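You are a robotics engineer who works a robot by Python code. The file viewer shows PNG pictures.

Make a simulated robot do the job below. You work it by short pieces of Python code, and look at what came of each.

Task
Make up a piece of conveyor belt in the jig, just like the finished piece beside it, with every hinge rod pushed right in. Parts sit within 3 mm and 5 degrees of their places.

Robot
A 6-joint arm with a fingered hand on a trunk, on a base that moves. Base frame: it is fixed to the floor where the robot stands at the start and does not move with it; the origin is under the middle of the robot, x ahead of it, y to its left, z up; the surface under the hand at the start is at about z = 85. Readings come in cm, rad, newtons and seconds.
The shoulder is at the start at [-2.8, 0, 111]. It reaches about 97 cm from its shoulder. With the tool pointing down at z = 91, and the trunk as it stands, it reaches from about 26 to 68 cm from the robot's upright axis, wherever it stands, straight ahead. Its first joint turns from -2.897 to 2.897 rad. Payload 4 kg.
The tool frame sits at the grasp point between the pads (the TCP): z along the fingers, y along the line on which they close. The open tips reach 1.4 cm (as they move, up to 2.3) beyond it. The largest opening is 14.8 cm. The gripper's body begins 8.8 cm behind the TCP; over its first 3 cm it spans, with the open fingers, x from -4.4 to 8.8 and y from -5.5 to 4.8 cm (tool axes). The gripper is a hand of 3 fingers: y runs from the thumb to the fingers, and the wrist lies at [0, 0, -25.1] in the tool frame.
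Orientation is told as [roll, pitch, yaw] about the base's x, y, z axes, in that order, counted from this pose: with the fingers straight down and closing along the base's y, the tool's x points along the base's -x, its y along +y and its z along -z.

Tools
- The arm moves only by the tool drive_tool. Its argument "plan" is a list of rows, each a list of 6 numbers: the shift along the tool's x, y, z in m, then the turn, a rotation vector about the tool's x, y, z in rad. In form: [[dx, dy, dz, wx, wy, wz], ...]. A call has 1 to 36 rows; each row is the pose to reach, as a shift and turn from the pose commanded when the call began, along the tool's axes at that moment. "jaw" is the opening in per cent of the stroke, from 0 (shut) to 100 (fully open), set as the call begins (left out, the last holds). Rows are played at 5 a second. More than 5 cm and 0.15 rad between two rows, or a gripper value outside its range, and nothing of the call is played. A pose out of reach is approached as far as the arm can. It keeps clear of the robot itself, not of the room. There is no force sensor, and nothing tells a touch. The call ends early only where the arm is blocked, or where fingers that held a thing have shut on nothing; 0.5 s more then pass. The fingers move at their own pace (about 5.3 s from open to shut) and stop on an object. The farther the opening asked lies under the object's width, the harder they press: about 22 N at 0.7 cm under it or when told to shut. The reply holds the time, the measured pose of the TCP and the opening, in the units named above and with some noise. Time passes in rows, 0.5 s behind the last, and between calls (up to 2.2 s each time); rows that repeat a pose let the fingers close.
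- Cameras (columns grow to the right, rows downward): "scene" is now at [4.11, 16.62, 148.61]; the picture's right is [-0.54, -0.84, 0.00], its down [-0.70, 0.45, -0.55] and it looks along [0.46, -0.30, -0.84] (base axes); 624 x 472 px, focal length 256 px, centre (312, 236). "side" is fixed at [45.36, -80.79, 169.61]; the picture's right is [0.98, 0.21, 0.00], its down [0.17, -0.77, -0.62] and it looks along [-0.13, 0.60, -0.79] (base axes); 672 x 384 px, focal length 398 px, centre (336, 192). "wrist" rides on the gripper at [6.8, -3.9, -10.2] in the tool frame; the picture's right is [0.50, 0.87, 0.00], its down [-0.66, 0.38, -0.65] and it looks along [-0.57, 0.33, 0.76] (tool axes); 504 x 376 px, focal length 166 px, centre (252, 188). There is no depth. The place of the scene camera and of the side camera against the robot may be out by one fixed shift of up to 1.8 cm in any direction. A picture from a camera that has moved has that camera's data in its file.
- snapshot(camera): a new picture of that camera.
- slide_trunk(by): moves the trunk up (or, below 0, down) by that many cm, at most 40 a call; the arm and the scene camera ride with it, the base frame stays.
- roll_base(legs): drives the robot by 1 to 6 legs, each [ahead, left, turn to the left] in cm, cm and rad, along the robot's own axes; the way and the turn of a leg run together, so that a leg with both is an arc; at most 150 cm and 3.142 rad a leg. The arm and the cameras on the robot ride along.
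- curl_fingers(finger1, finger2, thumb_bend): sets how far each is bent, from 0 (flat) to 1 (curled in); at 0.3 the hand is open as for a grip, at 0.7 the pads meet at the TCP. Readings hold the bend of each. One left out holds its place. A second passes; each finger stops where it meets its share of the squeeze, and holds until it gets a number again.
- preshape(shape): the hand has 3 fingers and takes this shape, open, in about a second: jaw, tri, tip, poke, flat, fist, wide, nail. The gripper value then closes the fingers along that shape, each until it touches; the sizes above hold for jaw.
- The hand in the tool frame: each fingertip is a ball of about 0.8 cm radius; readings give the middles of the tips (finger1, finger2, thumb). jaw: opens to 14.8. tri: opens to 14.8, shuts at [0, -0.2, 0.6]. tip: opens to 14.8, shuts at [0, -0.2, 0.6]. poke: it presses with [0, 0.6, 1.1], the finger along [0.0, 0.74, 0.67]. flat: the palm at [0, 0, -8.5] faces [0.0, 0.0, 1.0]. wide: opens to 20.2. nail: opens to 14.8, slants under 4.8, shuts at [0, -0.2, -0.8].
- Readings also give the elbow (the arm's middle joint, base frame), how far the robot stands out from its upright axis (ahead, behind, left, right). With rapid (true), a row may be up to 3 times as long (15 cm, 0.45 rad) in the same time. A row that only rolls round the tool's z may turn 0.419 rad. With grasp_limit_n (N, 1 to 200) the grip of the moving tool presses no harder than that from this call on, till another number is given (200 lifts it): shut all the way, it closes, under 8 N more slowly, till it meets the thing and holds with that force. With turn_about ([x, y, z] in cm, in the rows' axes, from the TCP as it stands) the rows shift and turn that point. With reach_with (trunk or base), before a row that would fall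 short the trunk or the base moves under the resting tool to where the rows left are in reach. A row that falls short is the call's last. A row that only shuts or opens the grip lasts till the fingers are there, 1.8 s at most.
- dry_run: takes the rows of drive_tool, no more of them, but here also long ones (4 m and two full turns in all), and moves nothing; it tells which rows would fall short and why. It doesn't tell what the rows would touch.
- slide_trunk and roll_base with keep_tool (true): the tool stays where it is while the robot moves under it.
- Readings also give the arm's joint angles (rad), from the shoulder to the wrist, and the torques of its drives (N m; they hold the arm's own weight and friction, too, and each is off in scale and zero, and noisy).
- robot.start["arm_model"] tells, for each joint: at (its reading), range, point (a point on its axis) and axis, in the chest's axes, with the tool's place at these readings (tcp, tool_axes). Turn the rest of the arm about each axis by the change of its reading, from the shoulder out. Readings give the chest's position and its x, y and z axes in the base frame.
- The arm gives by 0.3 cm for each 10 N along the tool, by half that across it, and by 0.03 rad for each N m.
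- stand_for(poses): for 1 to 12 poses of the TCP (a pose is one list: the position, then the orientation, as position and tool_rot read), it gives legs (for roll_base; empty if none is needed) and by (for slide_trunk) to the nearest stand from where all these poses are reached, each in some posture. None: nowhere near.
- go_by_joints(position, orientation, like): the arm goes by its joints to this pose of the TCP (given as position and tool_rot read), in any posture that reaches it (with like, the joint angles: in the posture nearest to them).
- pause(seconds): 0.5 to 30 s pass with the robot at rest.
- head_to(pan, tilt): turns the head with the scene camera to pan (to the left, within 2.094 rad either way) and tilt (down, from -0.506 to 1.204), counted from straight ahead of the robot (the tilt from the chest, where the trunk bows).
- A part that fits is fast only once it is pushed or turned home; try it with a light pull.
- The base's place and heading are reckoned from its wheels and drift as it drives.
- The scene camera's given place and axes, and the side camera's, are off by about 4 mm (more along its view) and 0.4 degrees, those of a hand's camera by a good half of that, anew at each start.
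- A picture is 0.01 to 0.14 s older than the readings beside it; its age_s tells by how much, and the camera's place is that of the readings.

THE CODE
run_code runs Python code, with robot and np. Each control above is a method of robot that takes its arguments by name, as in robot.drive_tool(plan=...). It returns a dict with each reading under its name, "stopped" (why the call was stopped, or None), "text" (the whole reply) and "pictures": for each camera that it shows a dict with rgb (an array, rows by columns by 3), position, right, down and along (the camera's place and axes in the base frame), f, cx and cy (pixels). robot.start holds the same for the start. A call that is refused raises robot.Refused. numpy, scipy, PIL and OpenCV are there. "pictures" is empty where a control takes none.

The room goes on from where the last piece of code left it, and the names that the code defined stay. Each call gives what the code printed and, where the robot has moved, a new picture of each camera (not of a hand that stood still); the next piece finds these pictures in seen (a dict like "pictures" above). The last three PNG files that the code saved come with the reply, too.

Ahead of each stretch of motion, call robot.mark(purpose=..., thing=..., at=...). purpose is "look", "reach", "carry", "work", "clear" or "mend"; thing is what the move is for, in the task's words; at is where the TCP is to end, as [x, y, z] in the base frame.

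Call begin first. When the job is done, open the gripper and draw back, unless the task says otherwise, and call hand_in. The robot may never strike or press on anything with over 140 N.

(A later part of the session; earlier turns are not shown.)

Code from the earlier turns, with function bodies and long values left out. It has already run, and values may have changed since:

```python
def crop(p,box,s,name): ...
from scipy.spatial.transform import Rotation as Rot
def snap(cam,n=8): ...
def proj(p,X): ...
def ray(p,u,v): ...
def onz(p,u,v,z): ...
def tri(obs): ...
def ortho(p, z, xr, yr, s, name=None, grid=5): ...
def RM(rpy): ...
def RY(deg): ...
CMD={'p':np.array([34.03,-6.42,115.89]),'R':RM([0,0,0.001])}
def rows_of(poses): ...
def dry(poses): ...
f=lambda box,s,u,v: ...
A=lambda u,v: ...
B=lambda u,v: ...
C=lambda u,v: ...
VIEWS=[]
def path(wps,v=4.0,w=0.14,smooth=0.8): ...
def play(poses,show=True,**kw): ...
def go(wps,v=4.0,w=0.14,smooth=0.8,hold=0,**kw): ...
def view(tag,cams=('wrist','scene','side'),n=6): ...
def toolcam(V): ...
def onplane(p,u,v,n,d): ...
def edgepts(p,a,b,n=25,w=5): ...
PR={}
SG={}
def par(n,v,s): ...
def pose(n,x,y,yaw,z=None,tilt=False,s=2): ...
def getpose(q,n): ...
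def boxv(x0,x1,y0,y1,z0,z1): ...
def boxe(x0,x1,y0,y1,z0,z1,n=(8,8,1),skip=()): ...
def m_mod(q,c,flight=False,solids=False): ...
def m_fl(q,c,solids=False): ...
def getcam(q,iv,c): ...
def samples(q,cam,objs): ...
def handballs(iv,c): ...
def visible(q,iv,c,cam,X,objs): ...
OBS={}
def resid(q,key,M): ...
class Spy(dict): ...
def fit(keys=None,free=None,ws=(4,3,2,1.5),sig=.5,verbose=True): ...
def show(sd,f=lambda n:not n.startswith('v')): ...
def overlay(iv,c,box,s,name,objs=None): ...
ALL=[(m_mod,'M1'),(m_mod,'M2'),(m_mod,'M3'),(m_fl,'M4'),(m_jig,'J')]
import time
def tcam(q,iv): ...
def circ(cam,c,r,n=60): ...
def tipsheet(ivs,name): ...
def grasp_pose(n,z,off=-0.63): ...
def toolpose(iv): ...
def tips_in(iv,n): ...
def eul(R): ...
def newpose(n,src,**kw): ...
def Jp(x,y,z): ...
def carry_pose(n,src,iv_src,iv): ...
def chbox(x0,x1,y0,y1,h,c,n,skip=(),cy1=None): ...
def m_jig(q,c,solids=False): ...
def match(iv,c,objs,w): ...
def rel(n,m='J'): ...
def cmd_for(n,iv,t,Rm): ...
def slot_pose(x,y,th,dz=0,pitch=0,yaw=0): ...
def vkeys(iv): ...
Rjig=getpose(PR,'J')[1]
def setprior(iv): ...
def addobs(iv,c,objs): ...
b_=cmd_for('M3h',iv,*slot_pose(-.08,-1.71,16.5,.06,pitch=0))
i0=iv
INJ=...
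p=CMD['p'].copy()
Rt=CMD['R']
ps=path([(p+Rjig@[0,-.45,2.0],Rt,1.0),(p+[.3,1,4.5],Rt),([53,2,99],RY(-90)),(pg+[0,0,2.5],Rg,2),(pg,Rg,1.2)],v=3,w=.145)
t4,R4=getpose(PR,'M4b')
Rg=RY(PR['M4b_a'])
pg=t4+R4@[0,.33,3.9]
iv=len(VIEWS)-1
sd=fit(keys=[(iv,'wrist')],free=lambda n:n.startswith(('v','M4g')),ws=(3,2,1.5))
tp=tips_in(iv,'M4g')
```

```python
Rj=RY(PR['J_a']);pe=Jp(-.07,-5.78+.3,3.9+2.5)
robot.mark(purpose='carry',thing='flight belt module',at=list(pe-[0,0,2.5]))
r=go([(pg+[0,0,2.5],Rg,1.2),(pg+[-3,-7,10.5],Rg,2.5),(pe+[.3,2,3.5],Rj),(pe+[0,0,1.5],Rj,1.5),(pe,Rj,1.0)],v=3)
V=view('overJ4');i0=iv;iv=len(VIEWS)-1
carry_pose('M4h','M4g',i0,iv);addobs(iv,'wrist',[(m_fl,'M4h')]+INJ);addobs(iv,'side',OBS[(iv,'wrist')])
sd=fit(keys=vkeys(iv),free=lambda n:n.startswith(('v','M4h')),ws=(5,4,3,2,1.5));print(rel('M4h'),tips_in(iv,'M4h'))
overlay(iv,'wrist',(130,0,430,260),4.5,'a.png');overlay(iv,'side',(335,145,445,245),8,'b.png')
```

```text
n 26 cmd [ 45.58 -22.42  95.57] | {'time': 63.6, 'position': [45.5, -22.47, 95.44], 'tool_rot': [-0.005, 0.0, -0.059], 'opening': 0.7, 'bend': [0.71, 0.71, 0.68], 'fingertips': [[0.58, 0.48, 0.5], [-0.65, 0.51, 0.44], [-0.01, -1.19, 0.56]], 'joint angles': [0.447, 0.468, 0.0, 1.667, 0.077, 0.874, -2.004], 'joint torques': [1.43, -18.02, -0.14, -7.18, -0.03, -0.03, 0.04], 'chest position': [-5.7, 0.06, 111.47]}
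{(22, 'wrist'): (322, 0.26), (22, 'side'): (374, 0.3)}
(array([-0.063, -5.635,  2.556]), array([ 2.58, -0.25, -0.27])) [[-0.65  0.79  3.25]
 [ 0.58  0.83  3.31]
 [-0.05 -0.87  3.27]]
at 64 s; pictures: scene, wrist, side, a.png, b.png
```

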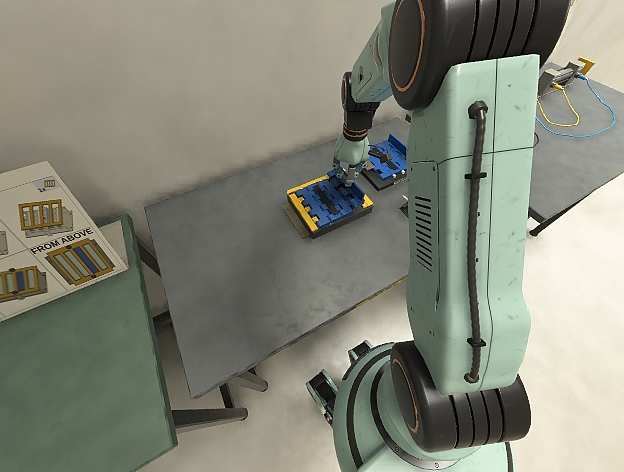

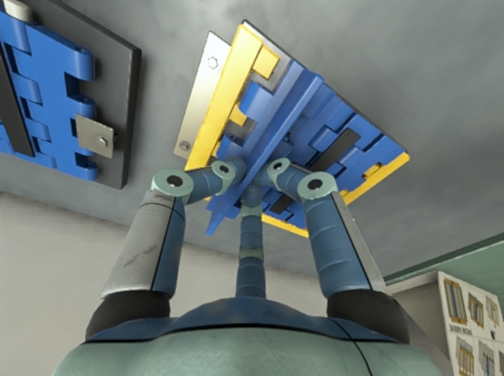

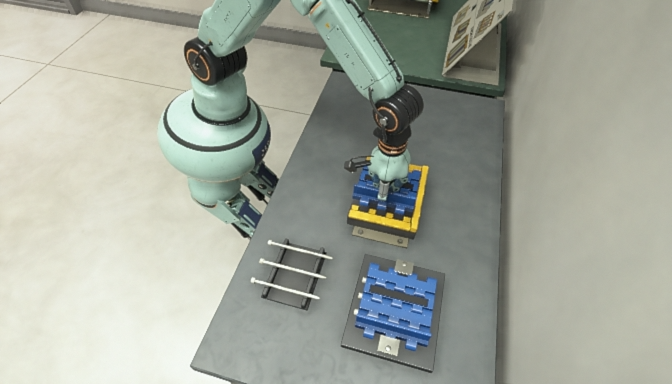

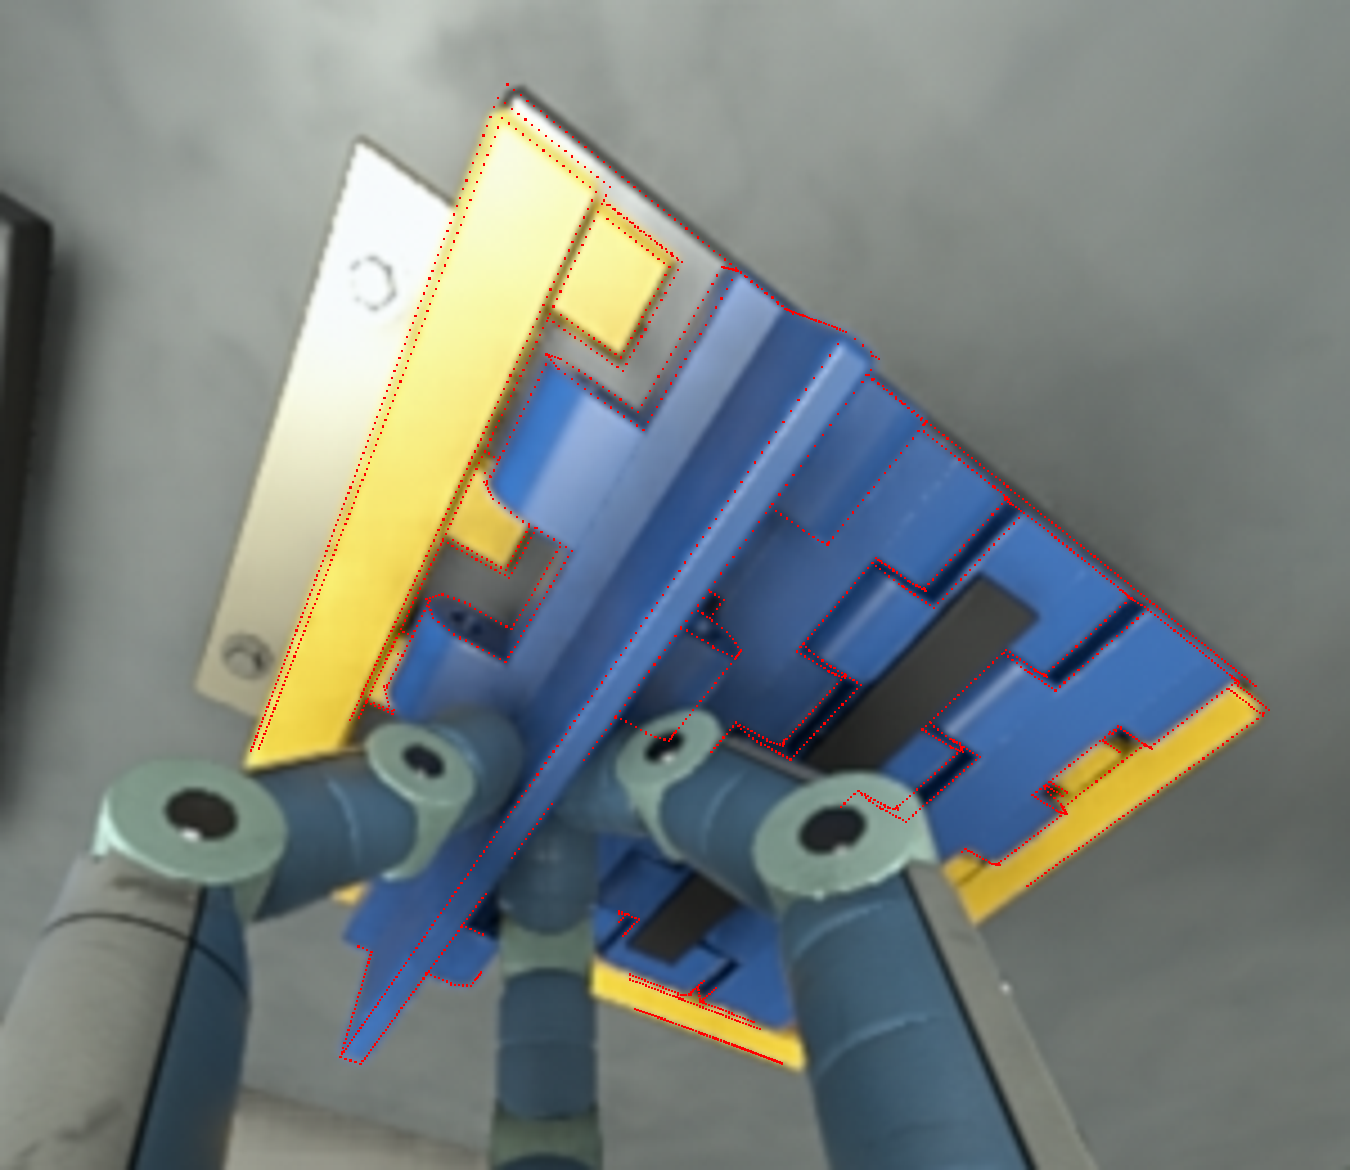

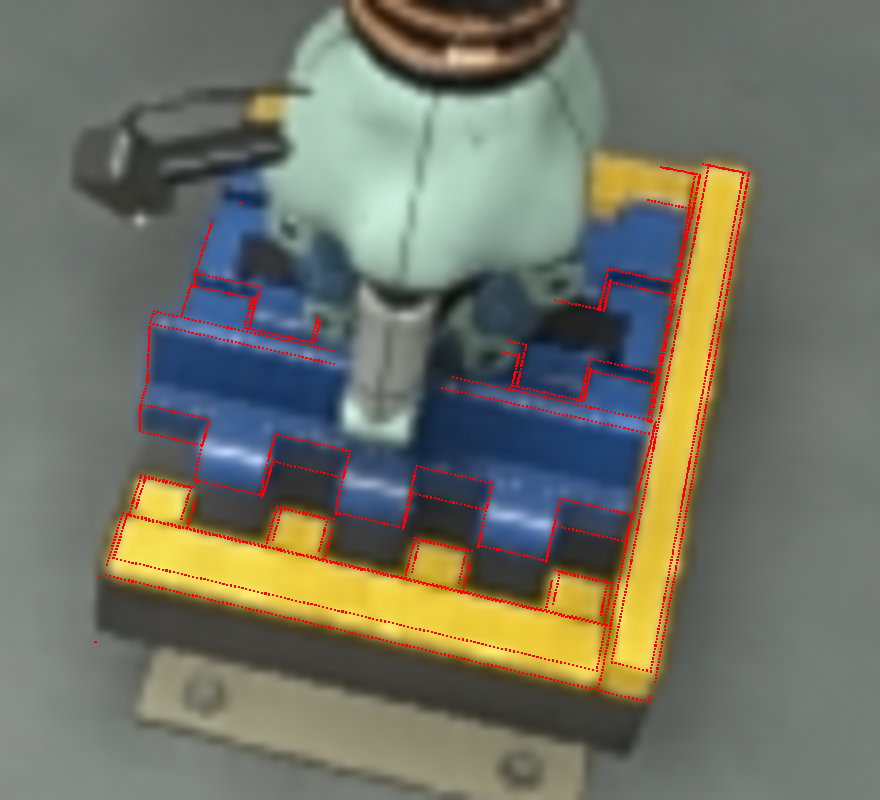

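```python
def jpose(x,y,z,e=(0,0,0)):return Jp(x,y,z),getpose(PR,'J')[1]@Rot.from_euler('xyz',e,degrees=True).as_matrix()
b_=cmd_for('M4h',iv,*jpose(-.08,-5.77,.03,(.6,-.1,0)))
robot.mark(purpose='carry',thing='flight belt module',at=list(b_[0]))
r=go([(b_[0]+[0,0,1.8],b_[1],.5),(*b_,.5)],smooth=.6)
V=view('setM4');i0=iv;iv=len(VIEWS)-1
carry_pose('M4s','M4h',i0,iv);addobs(iv,'wrist',[(m_fl,'M4s')]+INJ);addobs(iv,'side',OBS[(iv,'wrist')])
sd=fit(keys=vkeys(iv),free=lambda n:n.startswith(('v','M4s')),ws=(4,3,2,1.5));print(rel('M4s'),tips_in(iv,'M4s'))
overlay(iv,'wrist',(130,0,430,260),4,'a.png');crop(V['scene'],(275,155,385,250),8,'b.png');crop(V['wrist'],(0,0,110,90),8,'c.png')
```

```text
n 7 cmd [ 45.57 -22.42  93.03] | {'time': 65.1, 'position': [45.51, -22.46, 93.04], 'tool_rot': [-0.03, 0.003, -0.059], 'opening': 0.69, 'bend': [0.71, 0.71, 0.68], 'fingertips': [[0.58, 0.48, 0.5], [-0.65, 0.51, 0.44], [-0.01, -1.19, 0.56]], 'joint angles': [0.433, 0.501, 0.0, 1.691, 0.045, 0.812, -1.97], 'joint torques': [1.71, -18.87, -0.28, -6.47, 0.03, -0.01, -0.01], 'chest position': [-5.69, 0.06, 111.47]}
{(23, 'wrist'): (330, 0.31), (23, 'side'): (354, 0.3)}
(array([-0.17 , -5.675,  0.107]), array([ 1.9 ,  0.47, -0.05])) [[-0.64  0.81  3.2 ]
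 [ 0.59  0.84  3.27]
 [-0.04 -0.86  3.25]]
at 65 s; pictures: scene, wrist, side, a.png, b.png, c.png
```

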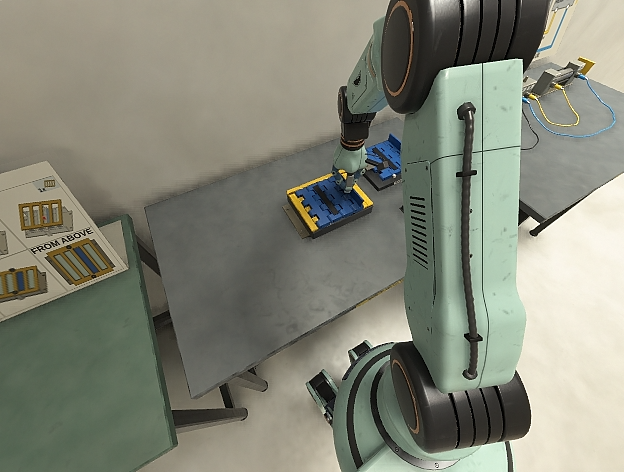

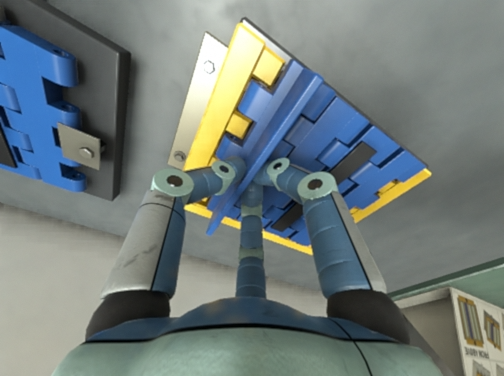

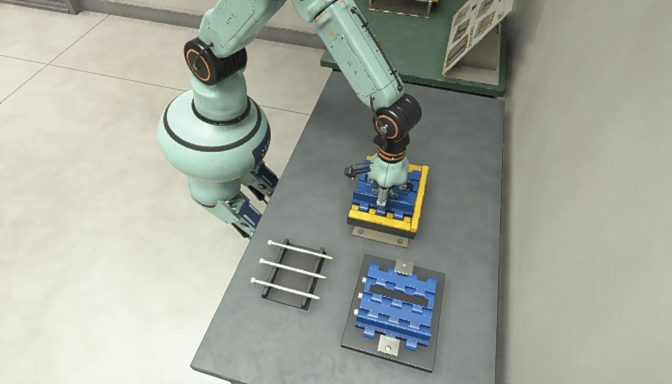

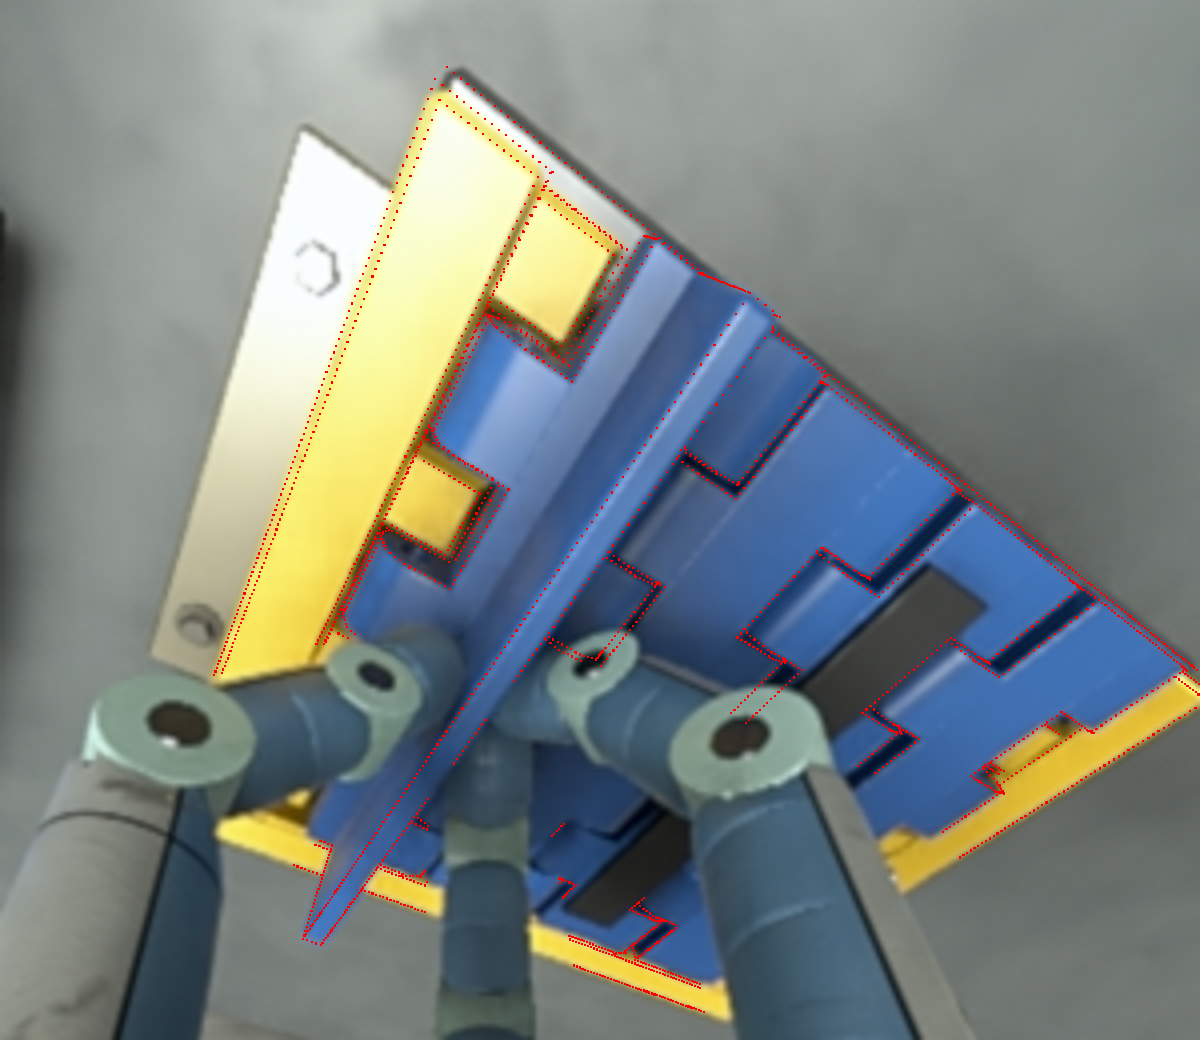

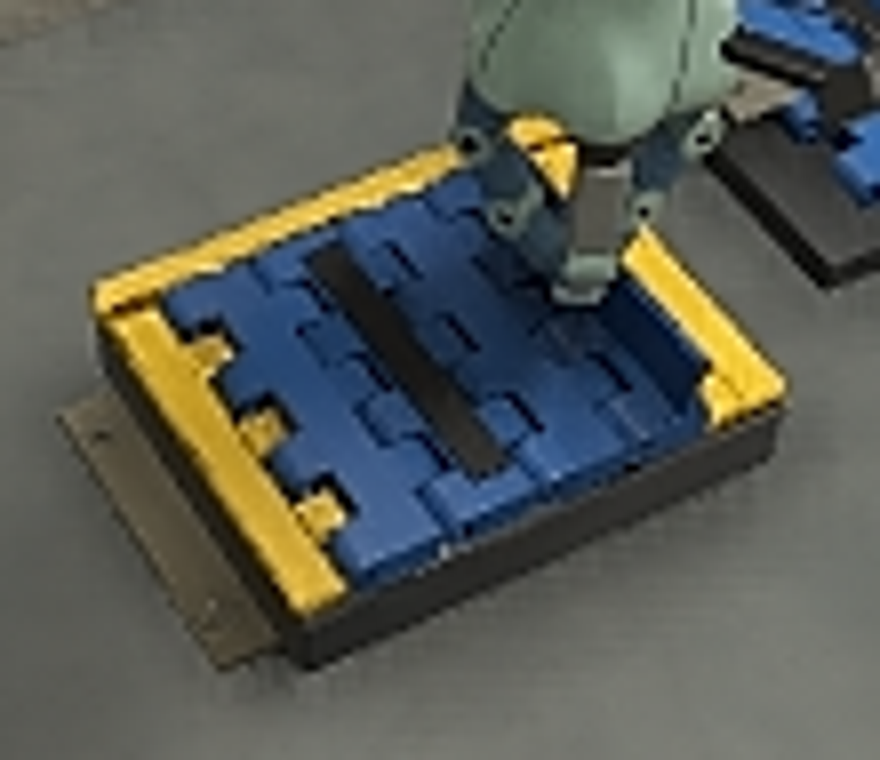

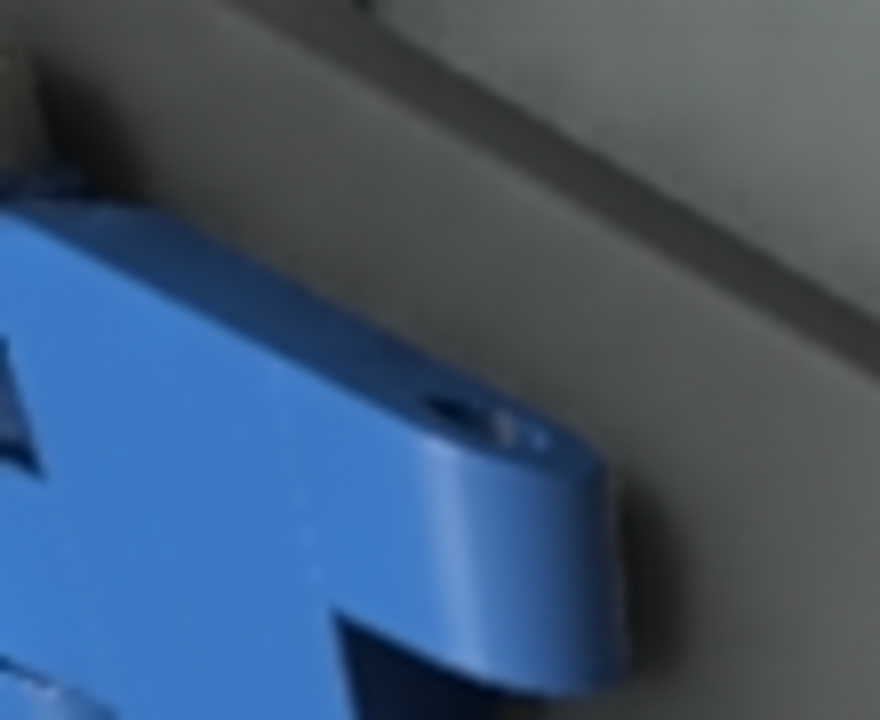

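```python
cs,cd=getcam(PR,0,'scene'),getcam(PR,0,'side')
ends=[]
for a,b_ in [((866,880),(199,112)),((580,603),(514,192)),((969,824),(157,205)),((680,553),(481,289)),((1069,773),(115,299)),((778,513),(449,392))]:
    X,e=tri([(cs,330+a[0]/8,120+a[1]/8),(cd,230+b_[0]/5,220+b_[1]/5)]);print(X.round(2),e);ends.append(X)
for n,v,s in [('rr',.33,.08),('rL',15.1,.3),('rtl',1.0,.3),('rtr',.12,.05),('hr',.55,.1),('hl',.9,.3)]:par(n,v,s)
def m_rod(q,c,solids=False):
    # origin: under the head, x toward the tip
    rr,L,tl,tr,hr,hl=[q[k] for k in['rr','rL','rtl','rtr','hr','hl']];E=[];d=np.hypot(c[1],c[2]);ph=np.arctan2(c[2],c[1])
    pt=lambda x,r,a:np.array([x,r*np.cos(a),r*np.sin(a)])
    for s in(1,-1):
        for x0,x1,r0,r1,n in[(0,L-tl,rr,rr,30),(L-tl,L,rr,tr,3),(-hl,0,hr,hr,3)]:
            E.append((pt(x0,r0,ph+s*np.arccos(r0/d)),pt(x1,r1,ph+s*np.arccos(r1/d)),n))
    for x,r in[(-hl,hr),(0,hr),(L,tr)]:
        out=(c[0]<x) if x==-hl else (c[0]>x)
        for a in ph+(np.pi if out else 0)+np.array([-.5,0,.5]):
            t=np.array([0,-np.sin(a),np.cos(a)])*r*.25;E.append((pt(x,r,a)-t,pt(x,r,a)+t,1))
    if not solids:return E
    A=np.linspace(0,2*np.pi,12,endpoint=False)
    return E,[np.array([pt(x,r,a) for a in A for x,r in prof]) for prof in([(0,rr),(L-tl,rr),(L,tr)],[(-hl,hr),(0,hr)])]
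def rodpose(n,o,d):
    d=d/np.linalg.norm(d);pose(n,o[0],o[1],np.degrees(np.arctan2(d[1],d[0])),z=o[2]);par(n+'_p',-np.degrees(np.arcsin(d[2])),5)
for i in range(3):
    d=ends[2*i+1]-ends[2*i];d[2]=0;d/=np.linalg.norm(d);o=ends[2*i]+d*.45;o[2]=np.mean([e[2] for e in ends]);rodpose(f'R{i+1}',o,d);SG[f'R{i+1}_p']=.05
RODS=[(m_rod,f'R{i}') for i in(1,2,3)]
for k in[(0,'scene'),(0,'side'),(17,'wrist'),(5,'wrist')]:OBS[k]=OBS[k]+RODS
sd=fit(keys=[(0,'scene'),(0,'side'),(17,'wrist'),(5,'wrist')],free=lambda n:n[0]=='R' or n in('rr','rL','hr','hl'),ws=(3,2,1.5));show(sd)
overlay(0,'side',(240,225,345,315),10,'a.png',RODS);overlay(0,'scene',(390,175,480,245),11,'b.png',RODS)
```

```text
[ 20.84 -37.41  88.08] [array([0.1, 0.1]), array([ 0.2, -0. ])]
[ 36.37 -38.26  87.84] [array([0., 0.]), array([ 0.1, -0. ])]
[ 20.53 -42.53  88.06] [array([0.3, 0.1]), array([ 0.4, -0. ])]
[ 36.06 -43.41  88.01] [array([0.2, 0.1]), array([ 0.4, -0.1])]
[ 20.19 -47.44  88.1 ] [array([0.1, 0. ]), array([ 0.1, -0. ])]
[ 35.68 -48.44  87.91] [array([-0.1, -0.1]), array([-0.2,  0. ])]
{(0, 'scene'): (1063, 0.2), (0, 'side'): (1011, 0.2), (17, 'wrist'): (350, 0.2), (5, 'wrist'): (257, 0.2)}
rr=0.264(0.011), rL=14.926(0.085), hr=0.585(0.038), hl=0.847(0.084), R1_x=21.348(0.079), R1_y=-37.466(0.049), R1_a=-3.117(0.359), R1_z=88.015(0.021), R1_p=0.002(0.049), R2_x=21.022(0.079), R2_y=-42.510(0.052), R2_a=-3.514(0.414), R2_z=87.937(0.044), R2_p=-0.002(0.050), R3_x=20.723(0.086), R3_y=-47.504(0.069), R3_a=-3.658(0.425), R3_z=87.999(0.098), R3_p=0.001(0.050)
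at 65 s; pictures: a.png, b.png
```

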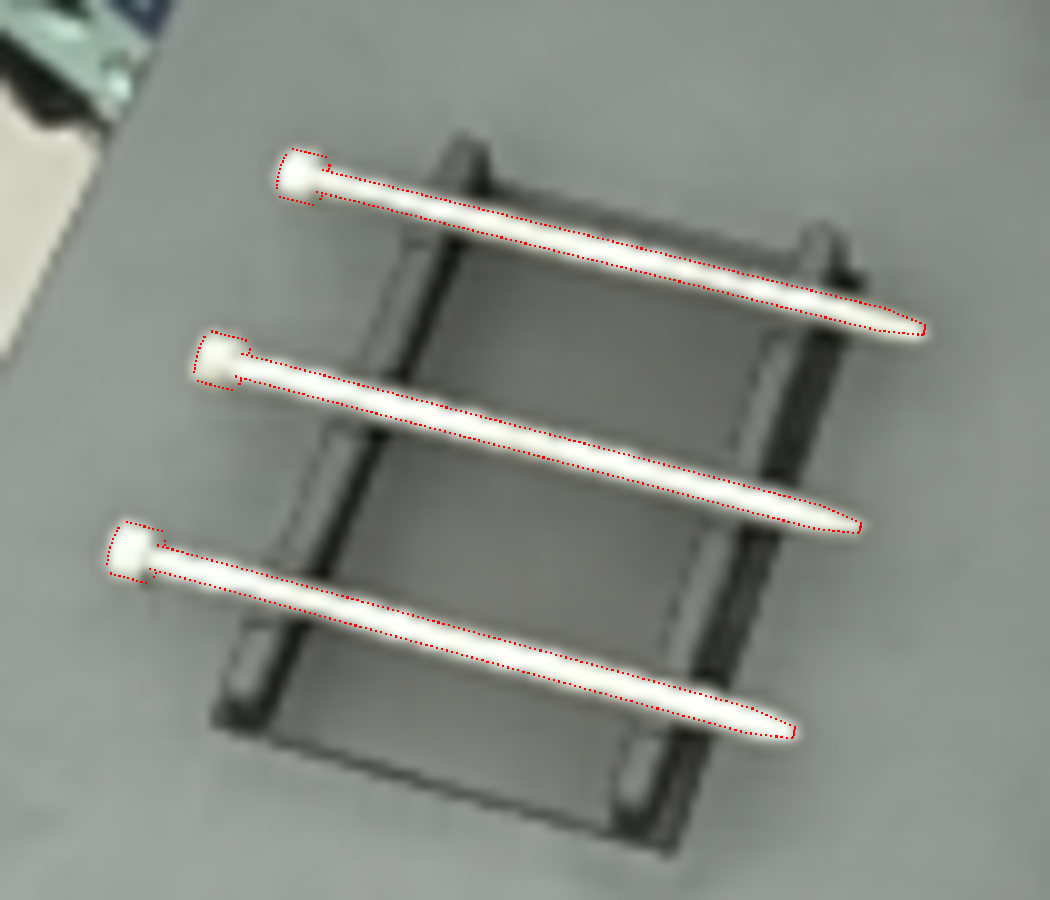

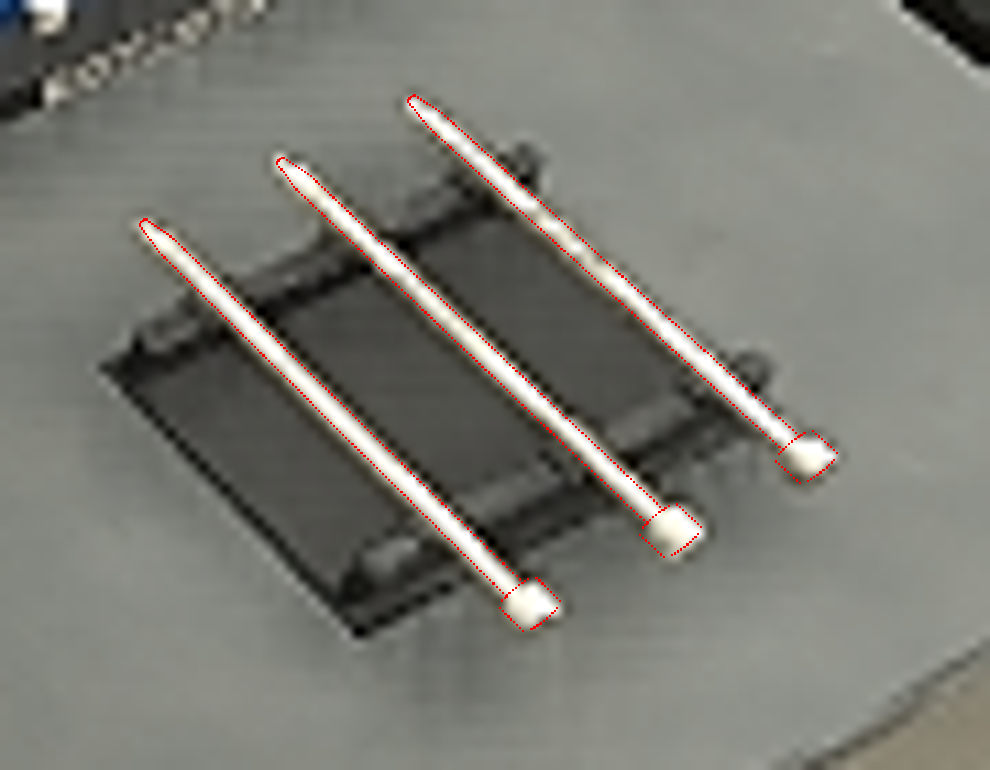

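```python
p=CMD['p']+Rjig@[.06,-.05,-.08];Rt=CMD['R']
robot.mark(purpose='clear',thing='flight belt module',at=list(p))
r=play([(p,Rt)]*3,jaw=16)
V=view('relM4');iv=len(VIEWS)-1
t=Jp(-.08,-5.77,0);pose('in4',t[0],t[1],PR['J_a']);newpose('in3b','in3')
INJ=[(m_mod,'in1b'),(m_mod,'in2c'),(m_mod,'in3b'),(m_fl,'in4'),ALL[4]]
addobs(iv,'wrist',INJ);addobs(iv,'side',INJ)
sd=fit(keys=vkeys(iv),free=lambda n:n.startswith(('v','in4','in3b')),ws=(3,2,1.5));print(rel('in4'),rel('in3b'),tips_in(iv,'in4'))
overlay(iv,'wrist',(130,0,430,260),4,'a.png')
GX=5.3
def rod_grasp(n,dz):
    t,R=getpose(PR,n);return t+R@[GX,.37,.5+dz],RY(PR[n+'_a'])
pg,Rg=rod_grasp('R1',2.6)
robot.mark(purpose='reach',thing='first hinge rod',at=list(rod_grasp('R1',0)[0]))
r=go([(p+[0,0,3],Rt,1.2),(p+[-2,-1,5],Rt),(pg+[1.5,1.5,4],Rg),(pg+[0,0,1.5],Rg,2),(pg,Rg,1.2)],v=3)
V=view('nearR1');iv=len(VIEWS)-1;addobs(iv,'wrist',RODS+INJ);addobs(iv,'side',INJ);addobs(iv,'scene',INJ)
overlay(iv,'wrist',(0,0,504,330),3,'b.png')
```

```text
n 3 cmd [ 45.63 -22.47  92.95] | {'time': 66.2, 'position': [45.58, -22.46, 92.9], 'tool_rot': [-0.03, 0.003, -0.059], 'opening': 2.32, 'bend': [0.63, 0.63, 0.64], 'fingertips': [[1.7, 1.02, 0.67], [-1.85, 1.07, 0.6], [-0.06, -2.01, 0.58]], 'joint angles': [0.433, 0.504, 0.0, 1.688, 0.045, 0.812, -1.97], 'joint torques': [1.57, -18.06, -0.09, -6.44, 0.02, 0.08, -0.01], 'chest position': [-5.7, 0.06, 111.47]}
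{(24, 'wrist'): (319, 0.28), (24, 'side'): (329, 0.3)}
(array([-0.061, -5.775,  0.   ]), array([ 0.  ,  0.  , -0.26])) (array([-0.086, -1.894,  0.   ]), array([0.  , 0.  , 0.48])) [[-1.77  1.28  3.1 ]
 [ 1.78  1.35  3.16]
 [ 0.01 -1.74  3.28]]
n 16 cmd [ 26.66 -37.38  91.11] | {'time': 69.7, 'position': [26.51, -37.28, 91.1], 'tool_rot': [-0.002, -0.001, -0.058], 'opening': 2.28, 'bend': [0.63, 0.63, 0.64], 'fingertips': [[1.65, 1.02, 0.63], [-1.73, 1.13, 0.63], [-0.06, -2.01, 0.58]], 'joint angles': [0.922, 0.466, 0.0, 1.915, 0.183, 0.681, -2.571], 'joint torques': [2.46, -16.74, -0.18, -5.45, 0.01, -0.02, 0.02], 'chest position': [-5.7, 0.05, 111.47]}
at 70 s; pictures: scene, wrist, side, a.png, b.png
```

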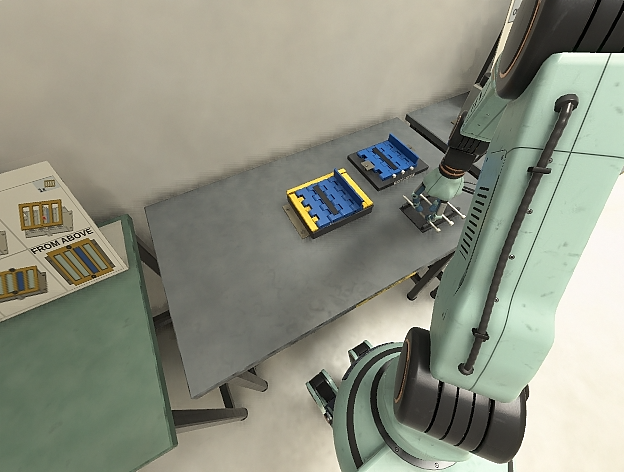

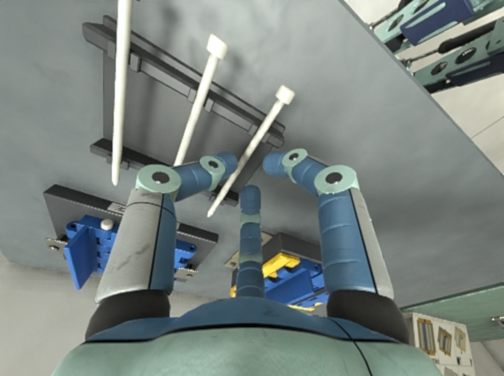

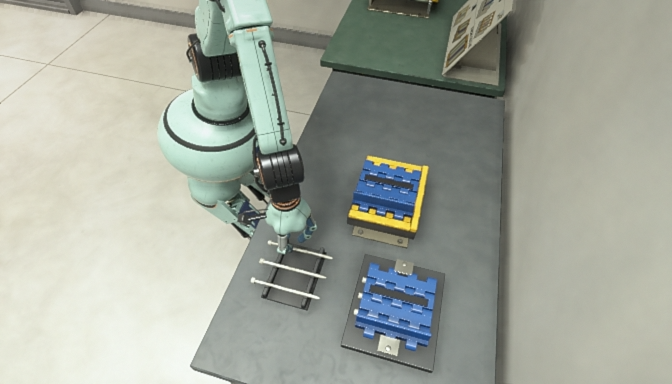

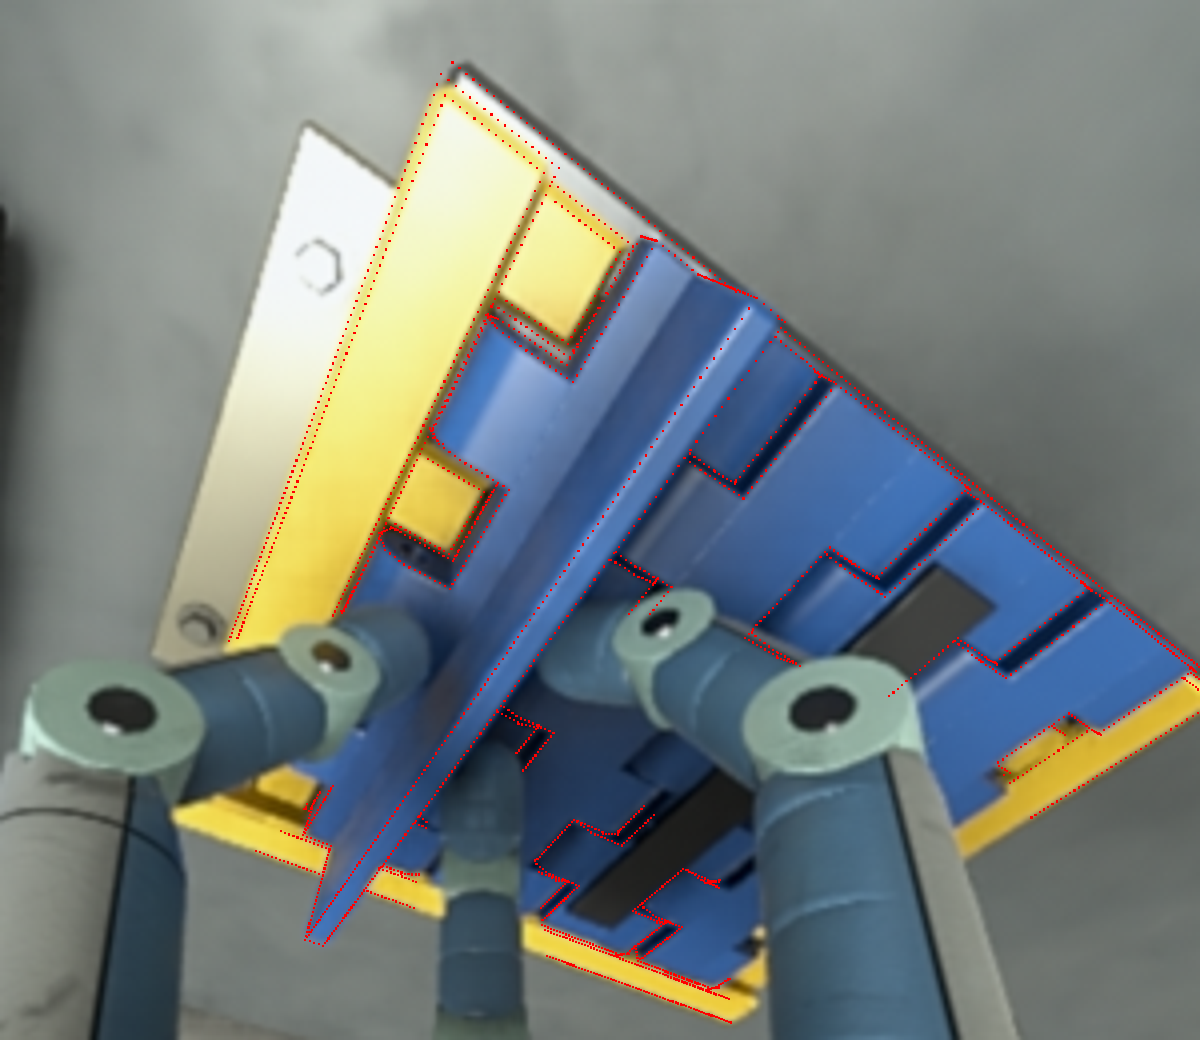

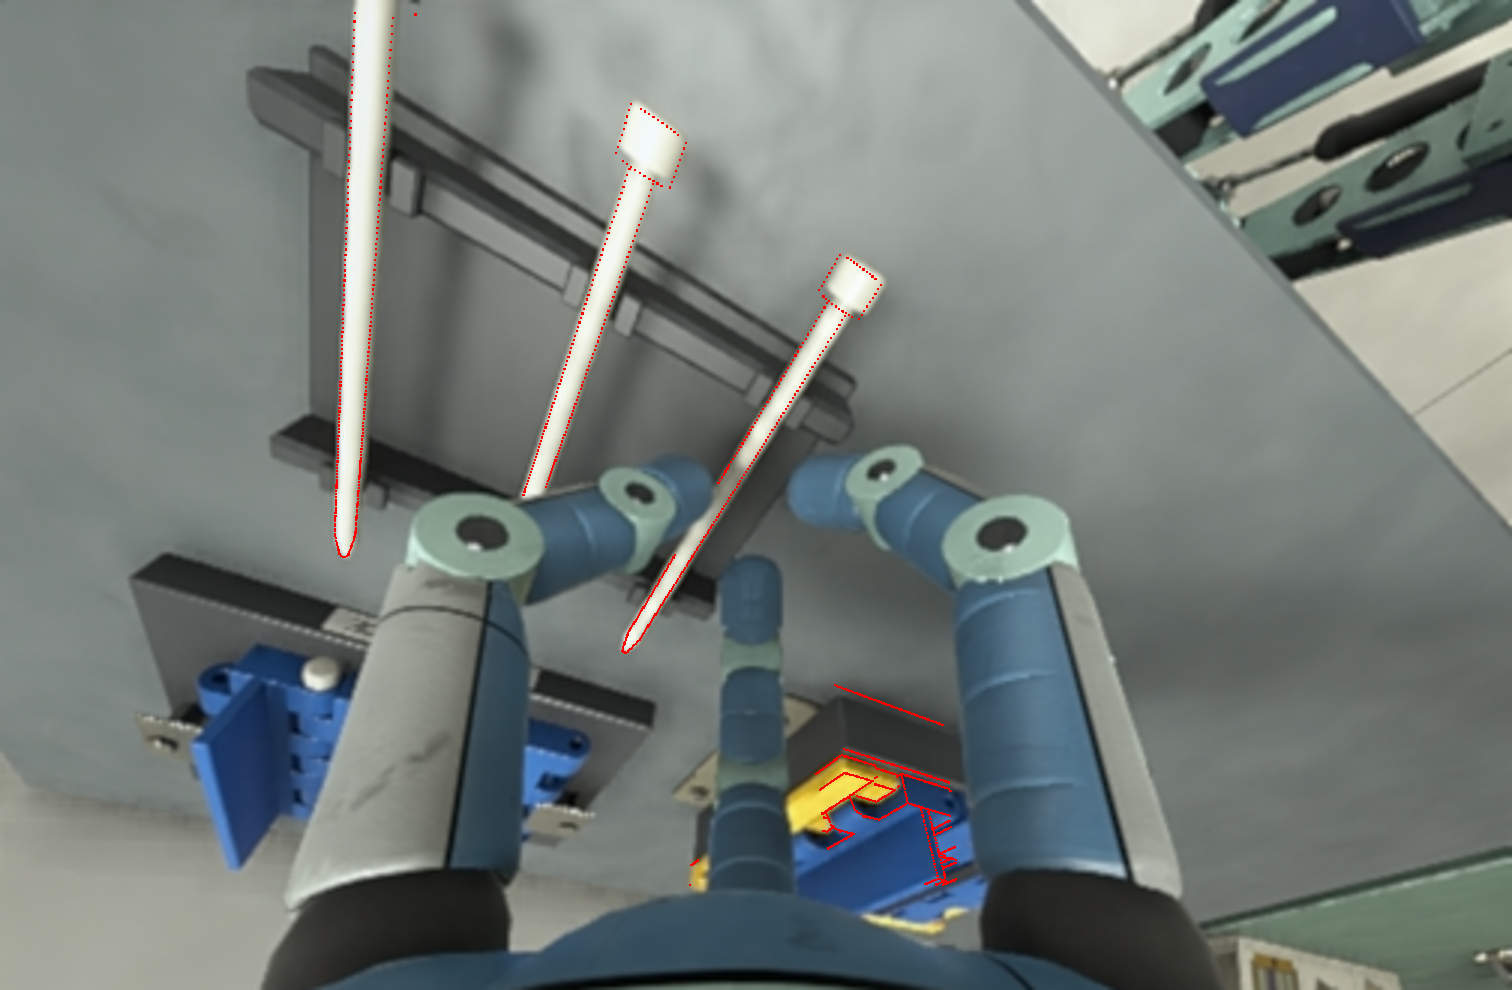

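```python
_mj=m_jig;par('jzb',.6,.3)
def m_jig2(q,c,solids=False):
    o=_mj(q,c,solids);E=o[0] if solids else o;a,b_,n=E[1];E[1]=([a[0],a[1],a[2]+q['jzb']],[b_[0],b_[1],b_[2]+q['jzb']],n);return o
for k in OBS:OBS[k]=[(m_jig2,n) if n=='J' else (f,n) for f,n in OBS[k]]
ALL[4]=(m_jig2,'J');INJ[4]=ALL[4]
KEYS=[k for k in OBS if k[0] in(0,1,2,3,5,8,9,14,15,19,20,24,25)]
t0=time.time();sd=fit(keys=KEYS,ws=(2.5,1.5,1.5));show(sd,lambda n:n[0] not in 'vM');print(time.time()-t0)
for n in['in1b','in2c','in3b','in4']:print(rel(n))
print(tips_in(iv,'R1'))
overlay(iv,'wrist',(80,0,340,260),5,'a.png');crop(V['wrist'],(190,190,240,230),16,'b.png')
```

```text
{(0, 'wrist'): (726, 0.2), (1, 'wrist'): (485, 0.2), (0, 'scene'): (1063, 0.2), (0, 'side'): (1012, 0.2), (2, 'wrist'): (219, 0.19), (2, 'scene'): (476, 0.11), (3, 'wrist'): (185, 0.29), (5, 'wrist'): (261, 0.21), (5, 'side'): (260, 0.22), (5, 'scene'): (708, 0.2), (8, 'wrist'): (217, 0.21), (9, 'wrist'): (183, 0.29), (9, 'side'): (667, 0.21), (14, 'wrist'): (303, 0.21), (15, 'wrist'): (159, 0.21), (15, 'side'): (627, 0.27), (19, 'wrist'): (335, 0.2), (20, 'wrist'): (110, 0.28), (20, 'side'): (543, 0.3), (24, 'wrist'): (320, 0.23), (24, 'side'): (340, 0.31), (25, 'wrist'): (271, 0.22), (25, 'side'): (570, 0.3), (25, 'scene'): (587, 0.2)}
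P=3.923(0.011), T=1.457(0.008), K=2.178(0.002), W=2.049(0.005), b=1.044(0.003), fh=3.007(0.024), ft=0.247(0.007), zt=84.926(0.117), jxf=-7.849(0.019), jxb=9.169(0.010), jhy=10.481(0.011), jyi=8.481(0.010), jyt=6.921(0.010), jtw=1.775(0.009), jhr=0.737(0.008), jhb=1.323(0.014), jxs=7.621(0.009), jxr=-7.576(0.015), wrist_tx=0.132(0.021), wrist_rx=-0.001(0.001), wrist_ty=-0.187(0.074), wrist_ry=0.001(0.001), wrist_tz=0.288(0.095), wrist_rz=0.003(0.001), scene_tx=0.519(0.108), scene_rx=0.002(0.002), scene_ty=-0.978(0.160), scene_ry=-0.007(0.001), scene_tz=0.666(0.133), scene_rz=-0.004(0.001), side_tx=0.520(0.148), side_rx=0.001(0.001), side_ty=0.904(0.140), side_ry=0.004(0.001), side_tz=-1.090(0.166), side_rz=-0.002(0.001), J_x=45.992(0.016), J_y=-16.974(0.018), J_a=-3.525(0.055), J_z=88.979(0.117), jc=0.190(0.003), jc2=0.162(0.003), jbc=0.201(0.010), in1b_x=46.251(0.016), in1b_y=-11.191(0.018), in1b_a=-3.450(0.081), in2b_x=46.036(0.017), in2b_y=-15.100(0.022), in2b_a=-3.652(0.131), in3_x=45.795(0.018), in3_y=-18.908(0.022), in3_a=-3.291(0.117), in2c_x=46.046(0.017), in2c_y=-15.056(0.020), in2c_a=-3.524(0.121), rr=0.287(0.003), rL=14.871(0.062), rtl=0.868(0.158), rtr=0.119(0.031), hr=0.568(0.010), hl=0.903(0.035), R1_x=21.334(0.049), R1_y=-37.420(0.038), R1_a=-3.603(0.108), R1_z=87.832(0.123), R1_p=0.007(0.049), R2_x=21.039(0.047), R2_y=-42.533(0.040), R2_a=-3.585(0.118), R2_z=87.750(0.126), R2_p=-0.003(0.050), R3_x=20.765(0.070), R3_y=-47.516(0.046), R3_a=-3.674(0.096), R3_z=87.761(0.124), R3_p=0.001(0.049), in4_x=45.584(0.020), in4_y=-22.734(0.023), in4_a=-3.717(0.108), in3b_x=45.795(0.023), in3b_y=-18.868(0.025), in3b_a=-3.036(0.169), jzb=0.370(0.036)
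42.44536876678467
(array([-0.097,  5.789,  0.   ]), array([0.  , 0.  , 0.07]))
(array([-0.064,  1.918,  0.   ]), array([0., 0., 0.]))
(array([-0.08 , -1.902,  0.   ]), array([0.  , 0.  , 0.49]))
(array([-0.053, -5.773,  0.   ]), array([ 0.  ,  0.  , -0.19]))
[[ 3.51  1.41  2.68]
 [ 6.89  1.53  2.68]
 [ 5.24 -1.62  2.74]]
at 70 s; pictures: a.png, b.png
```

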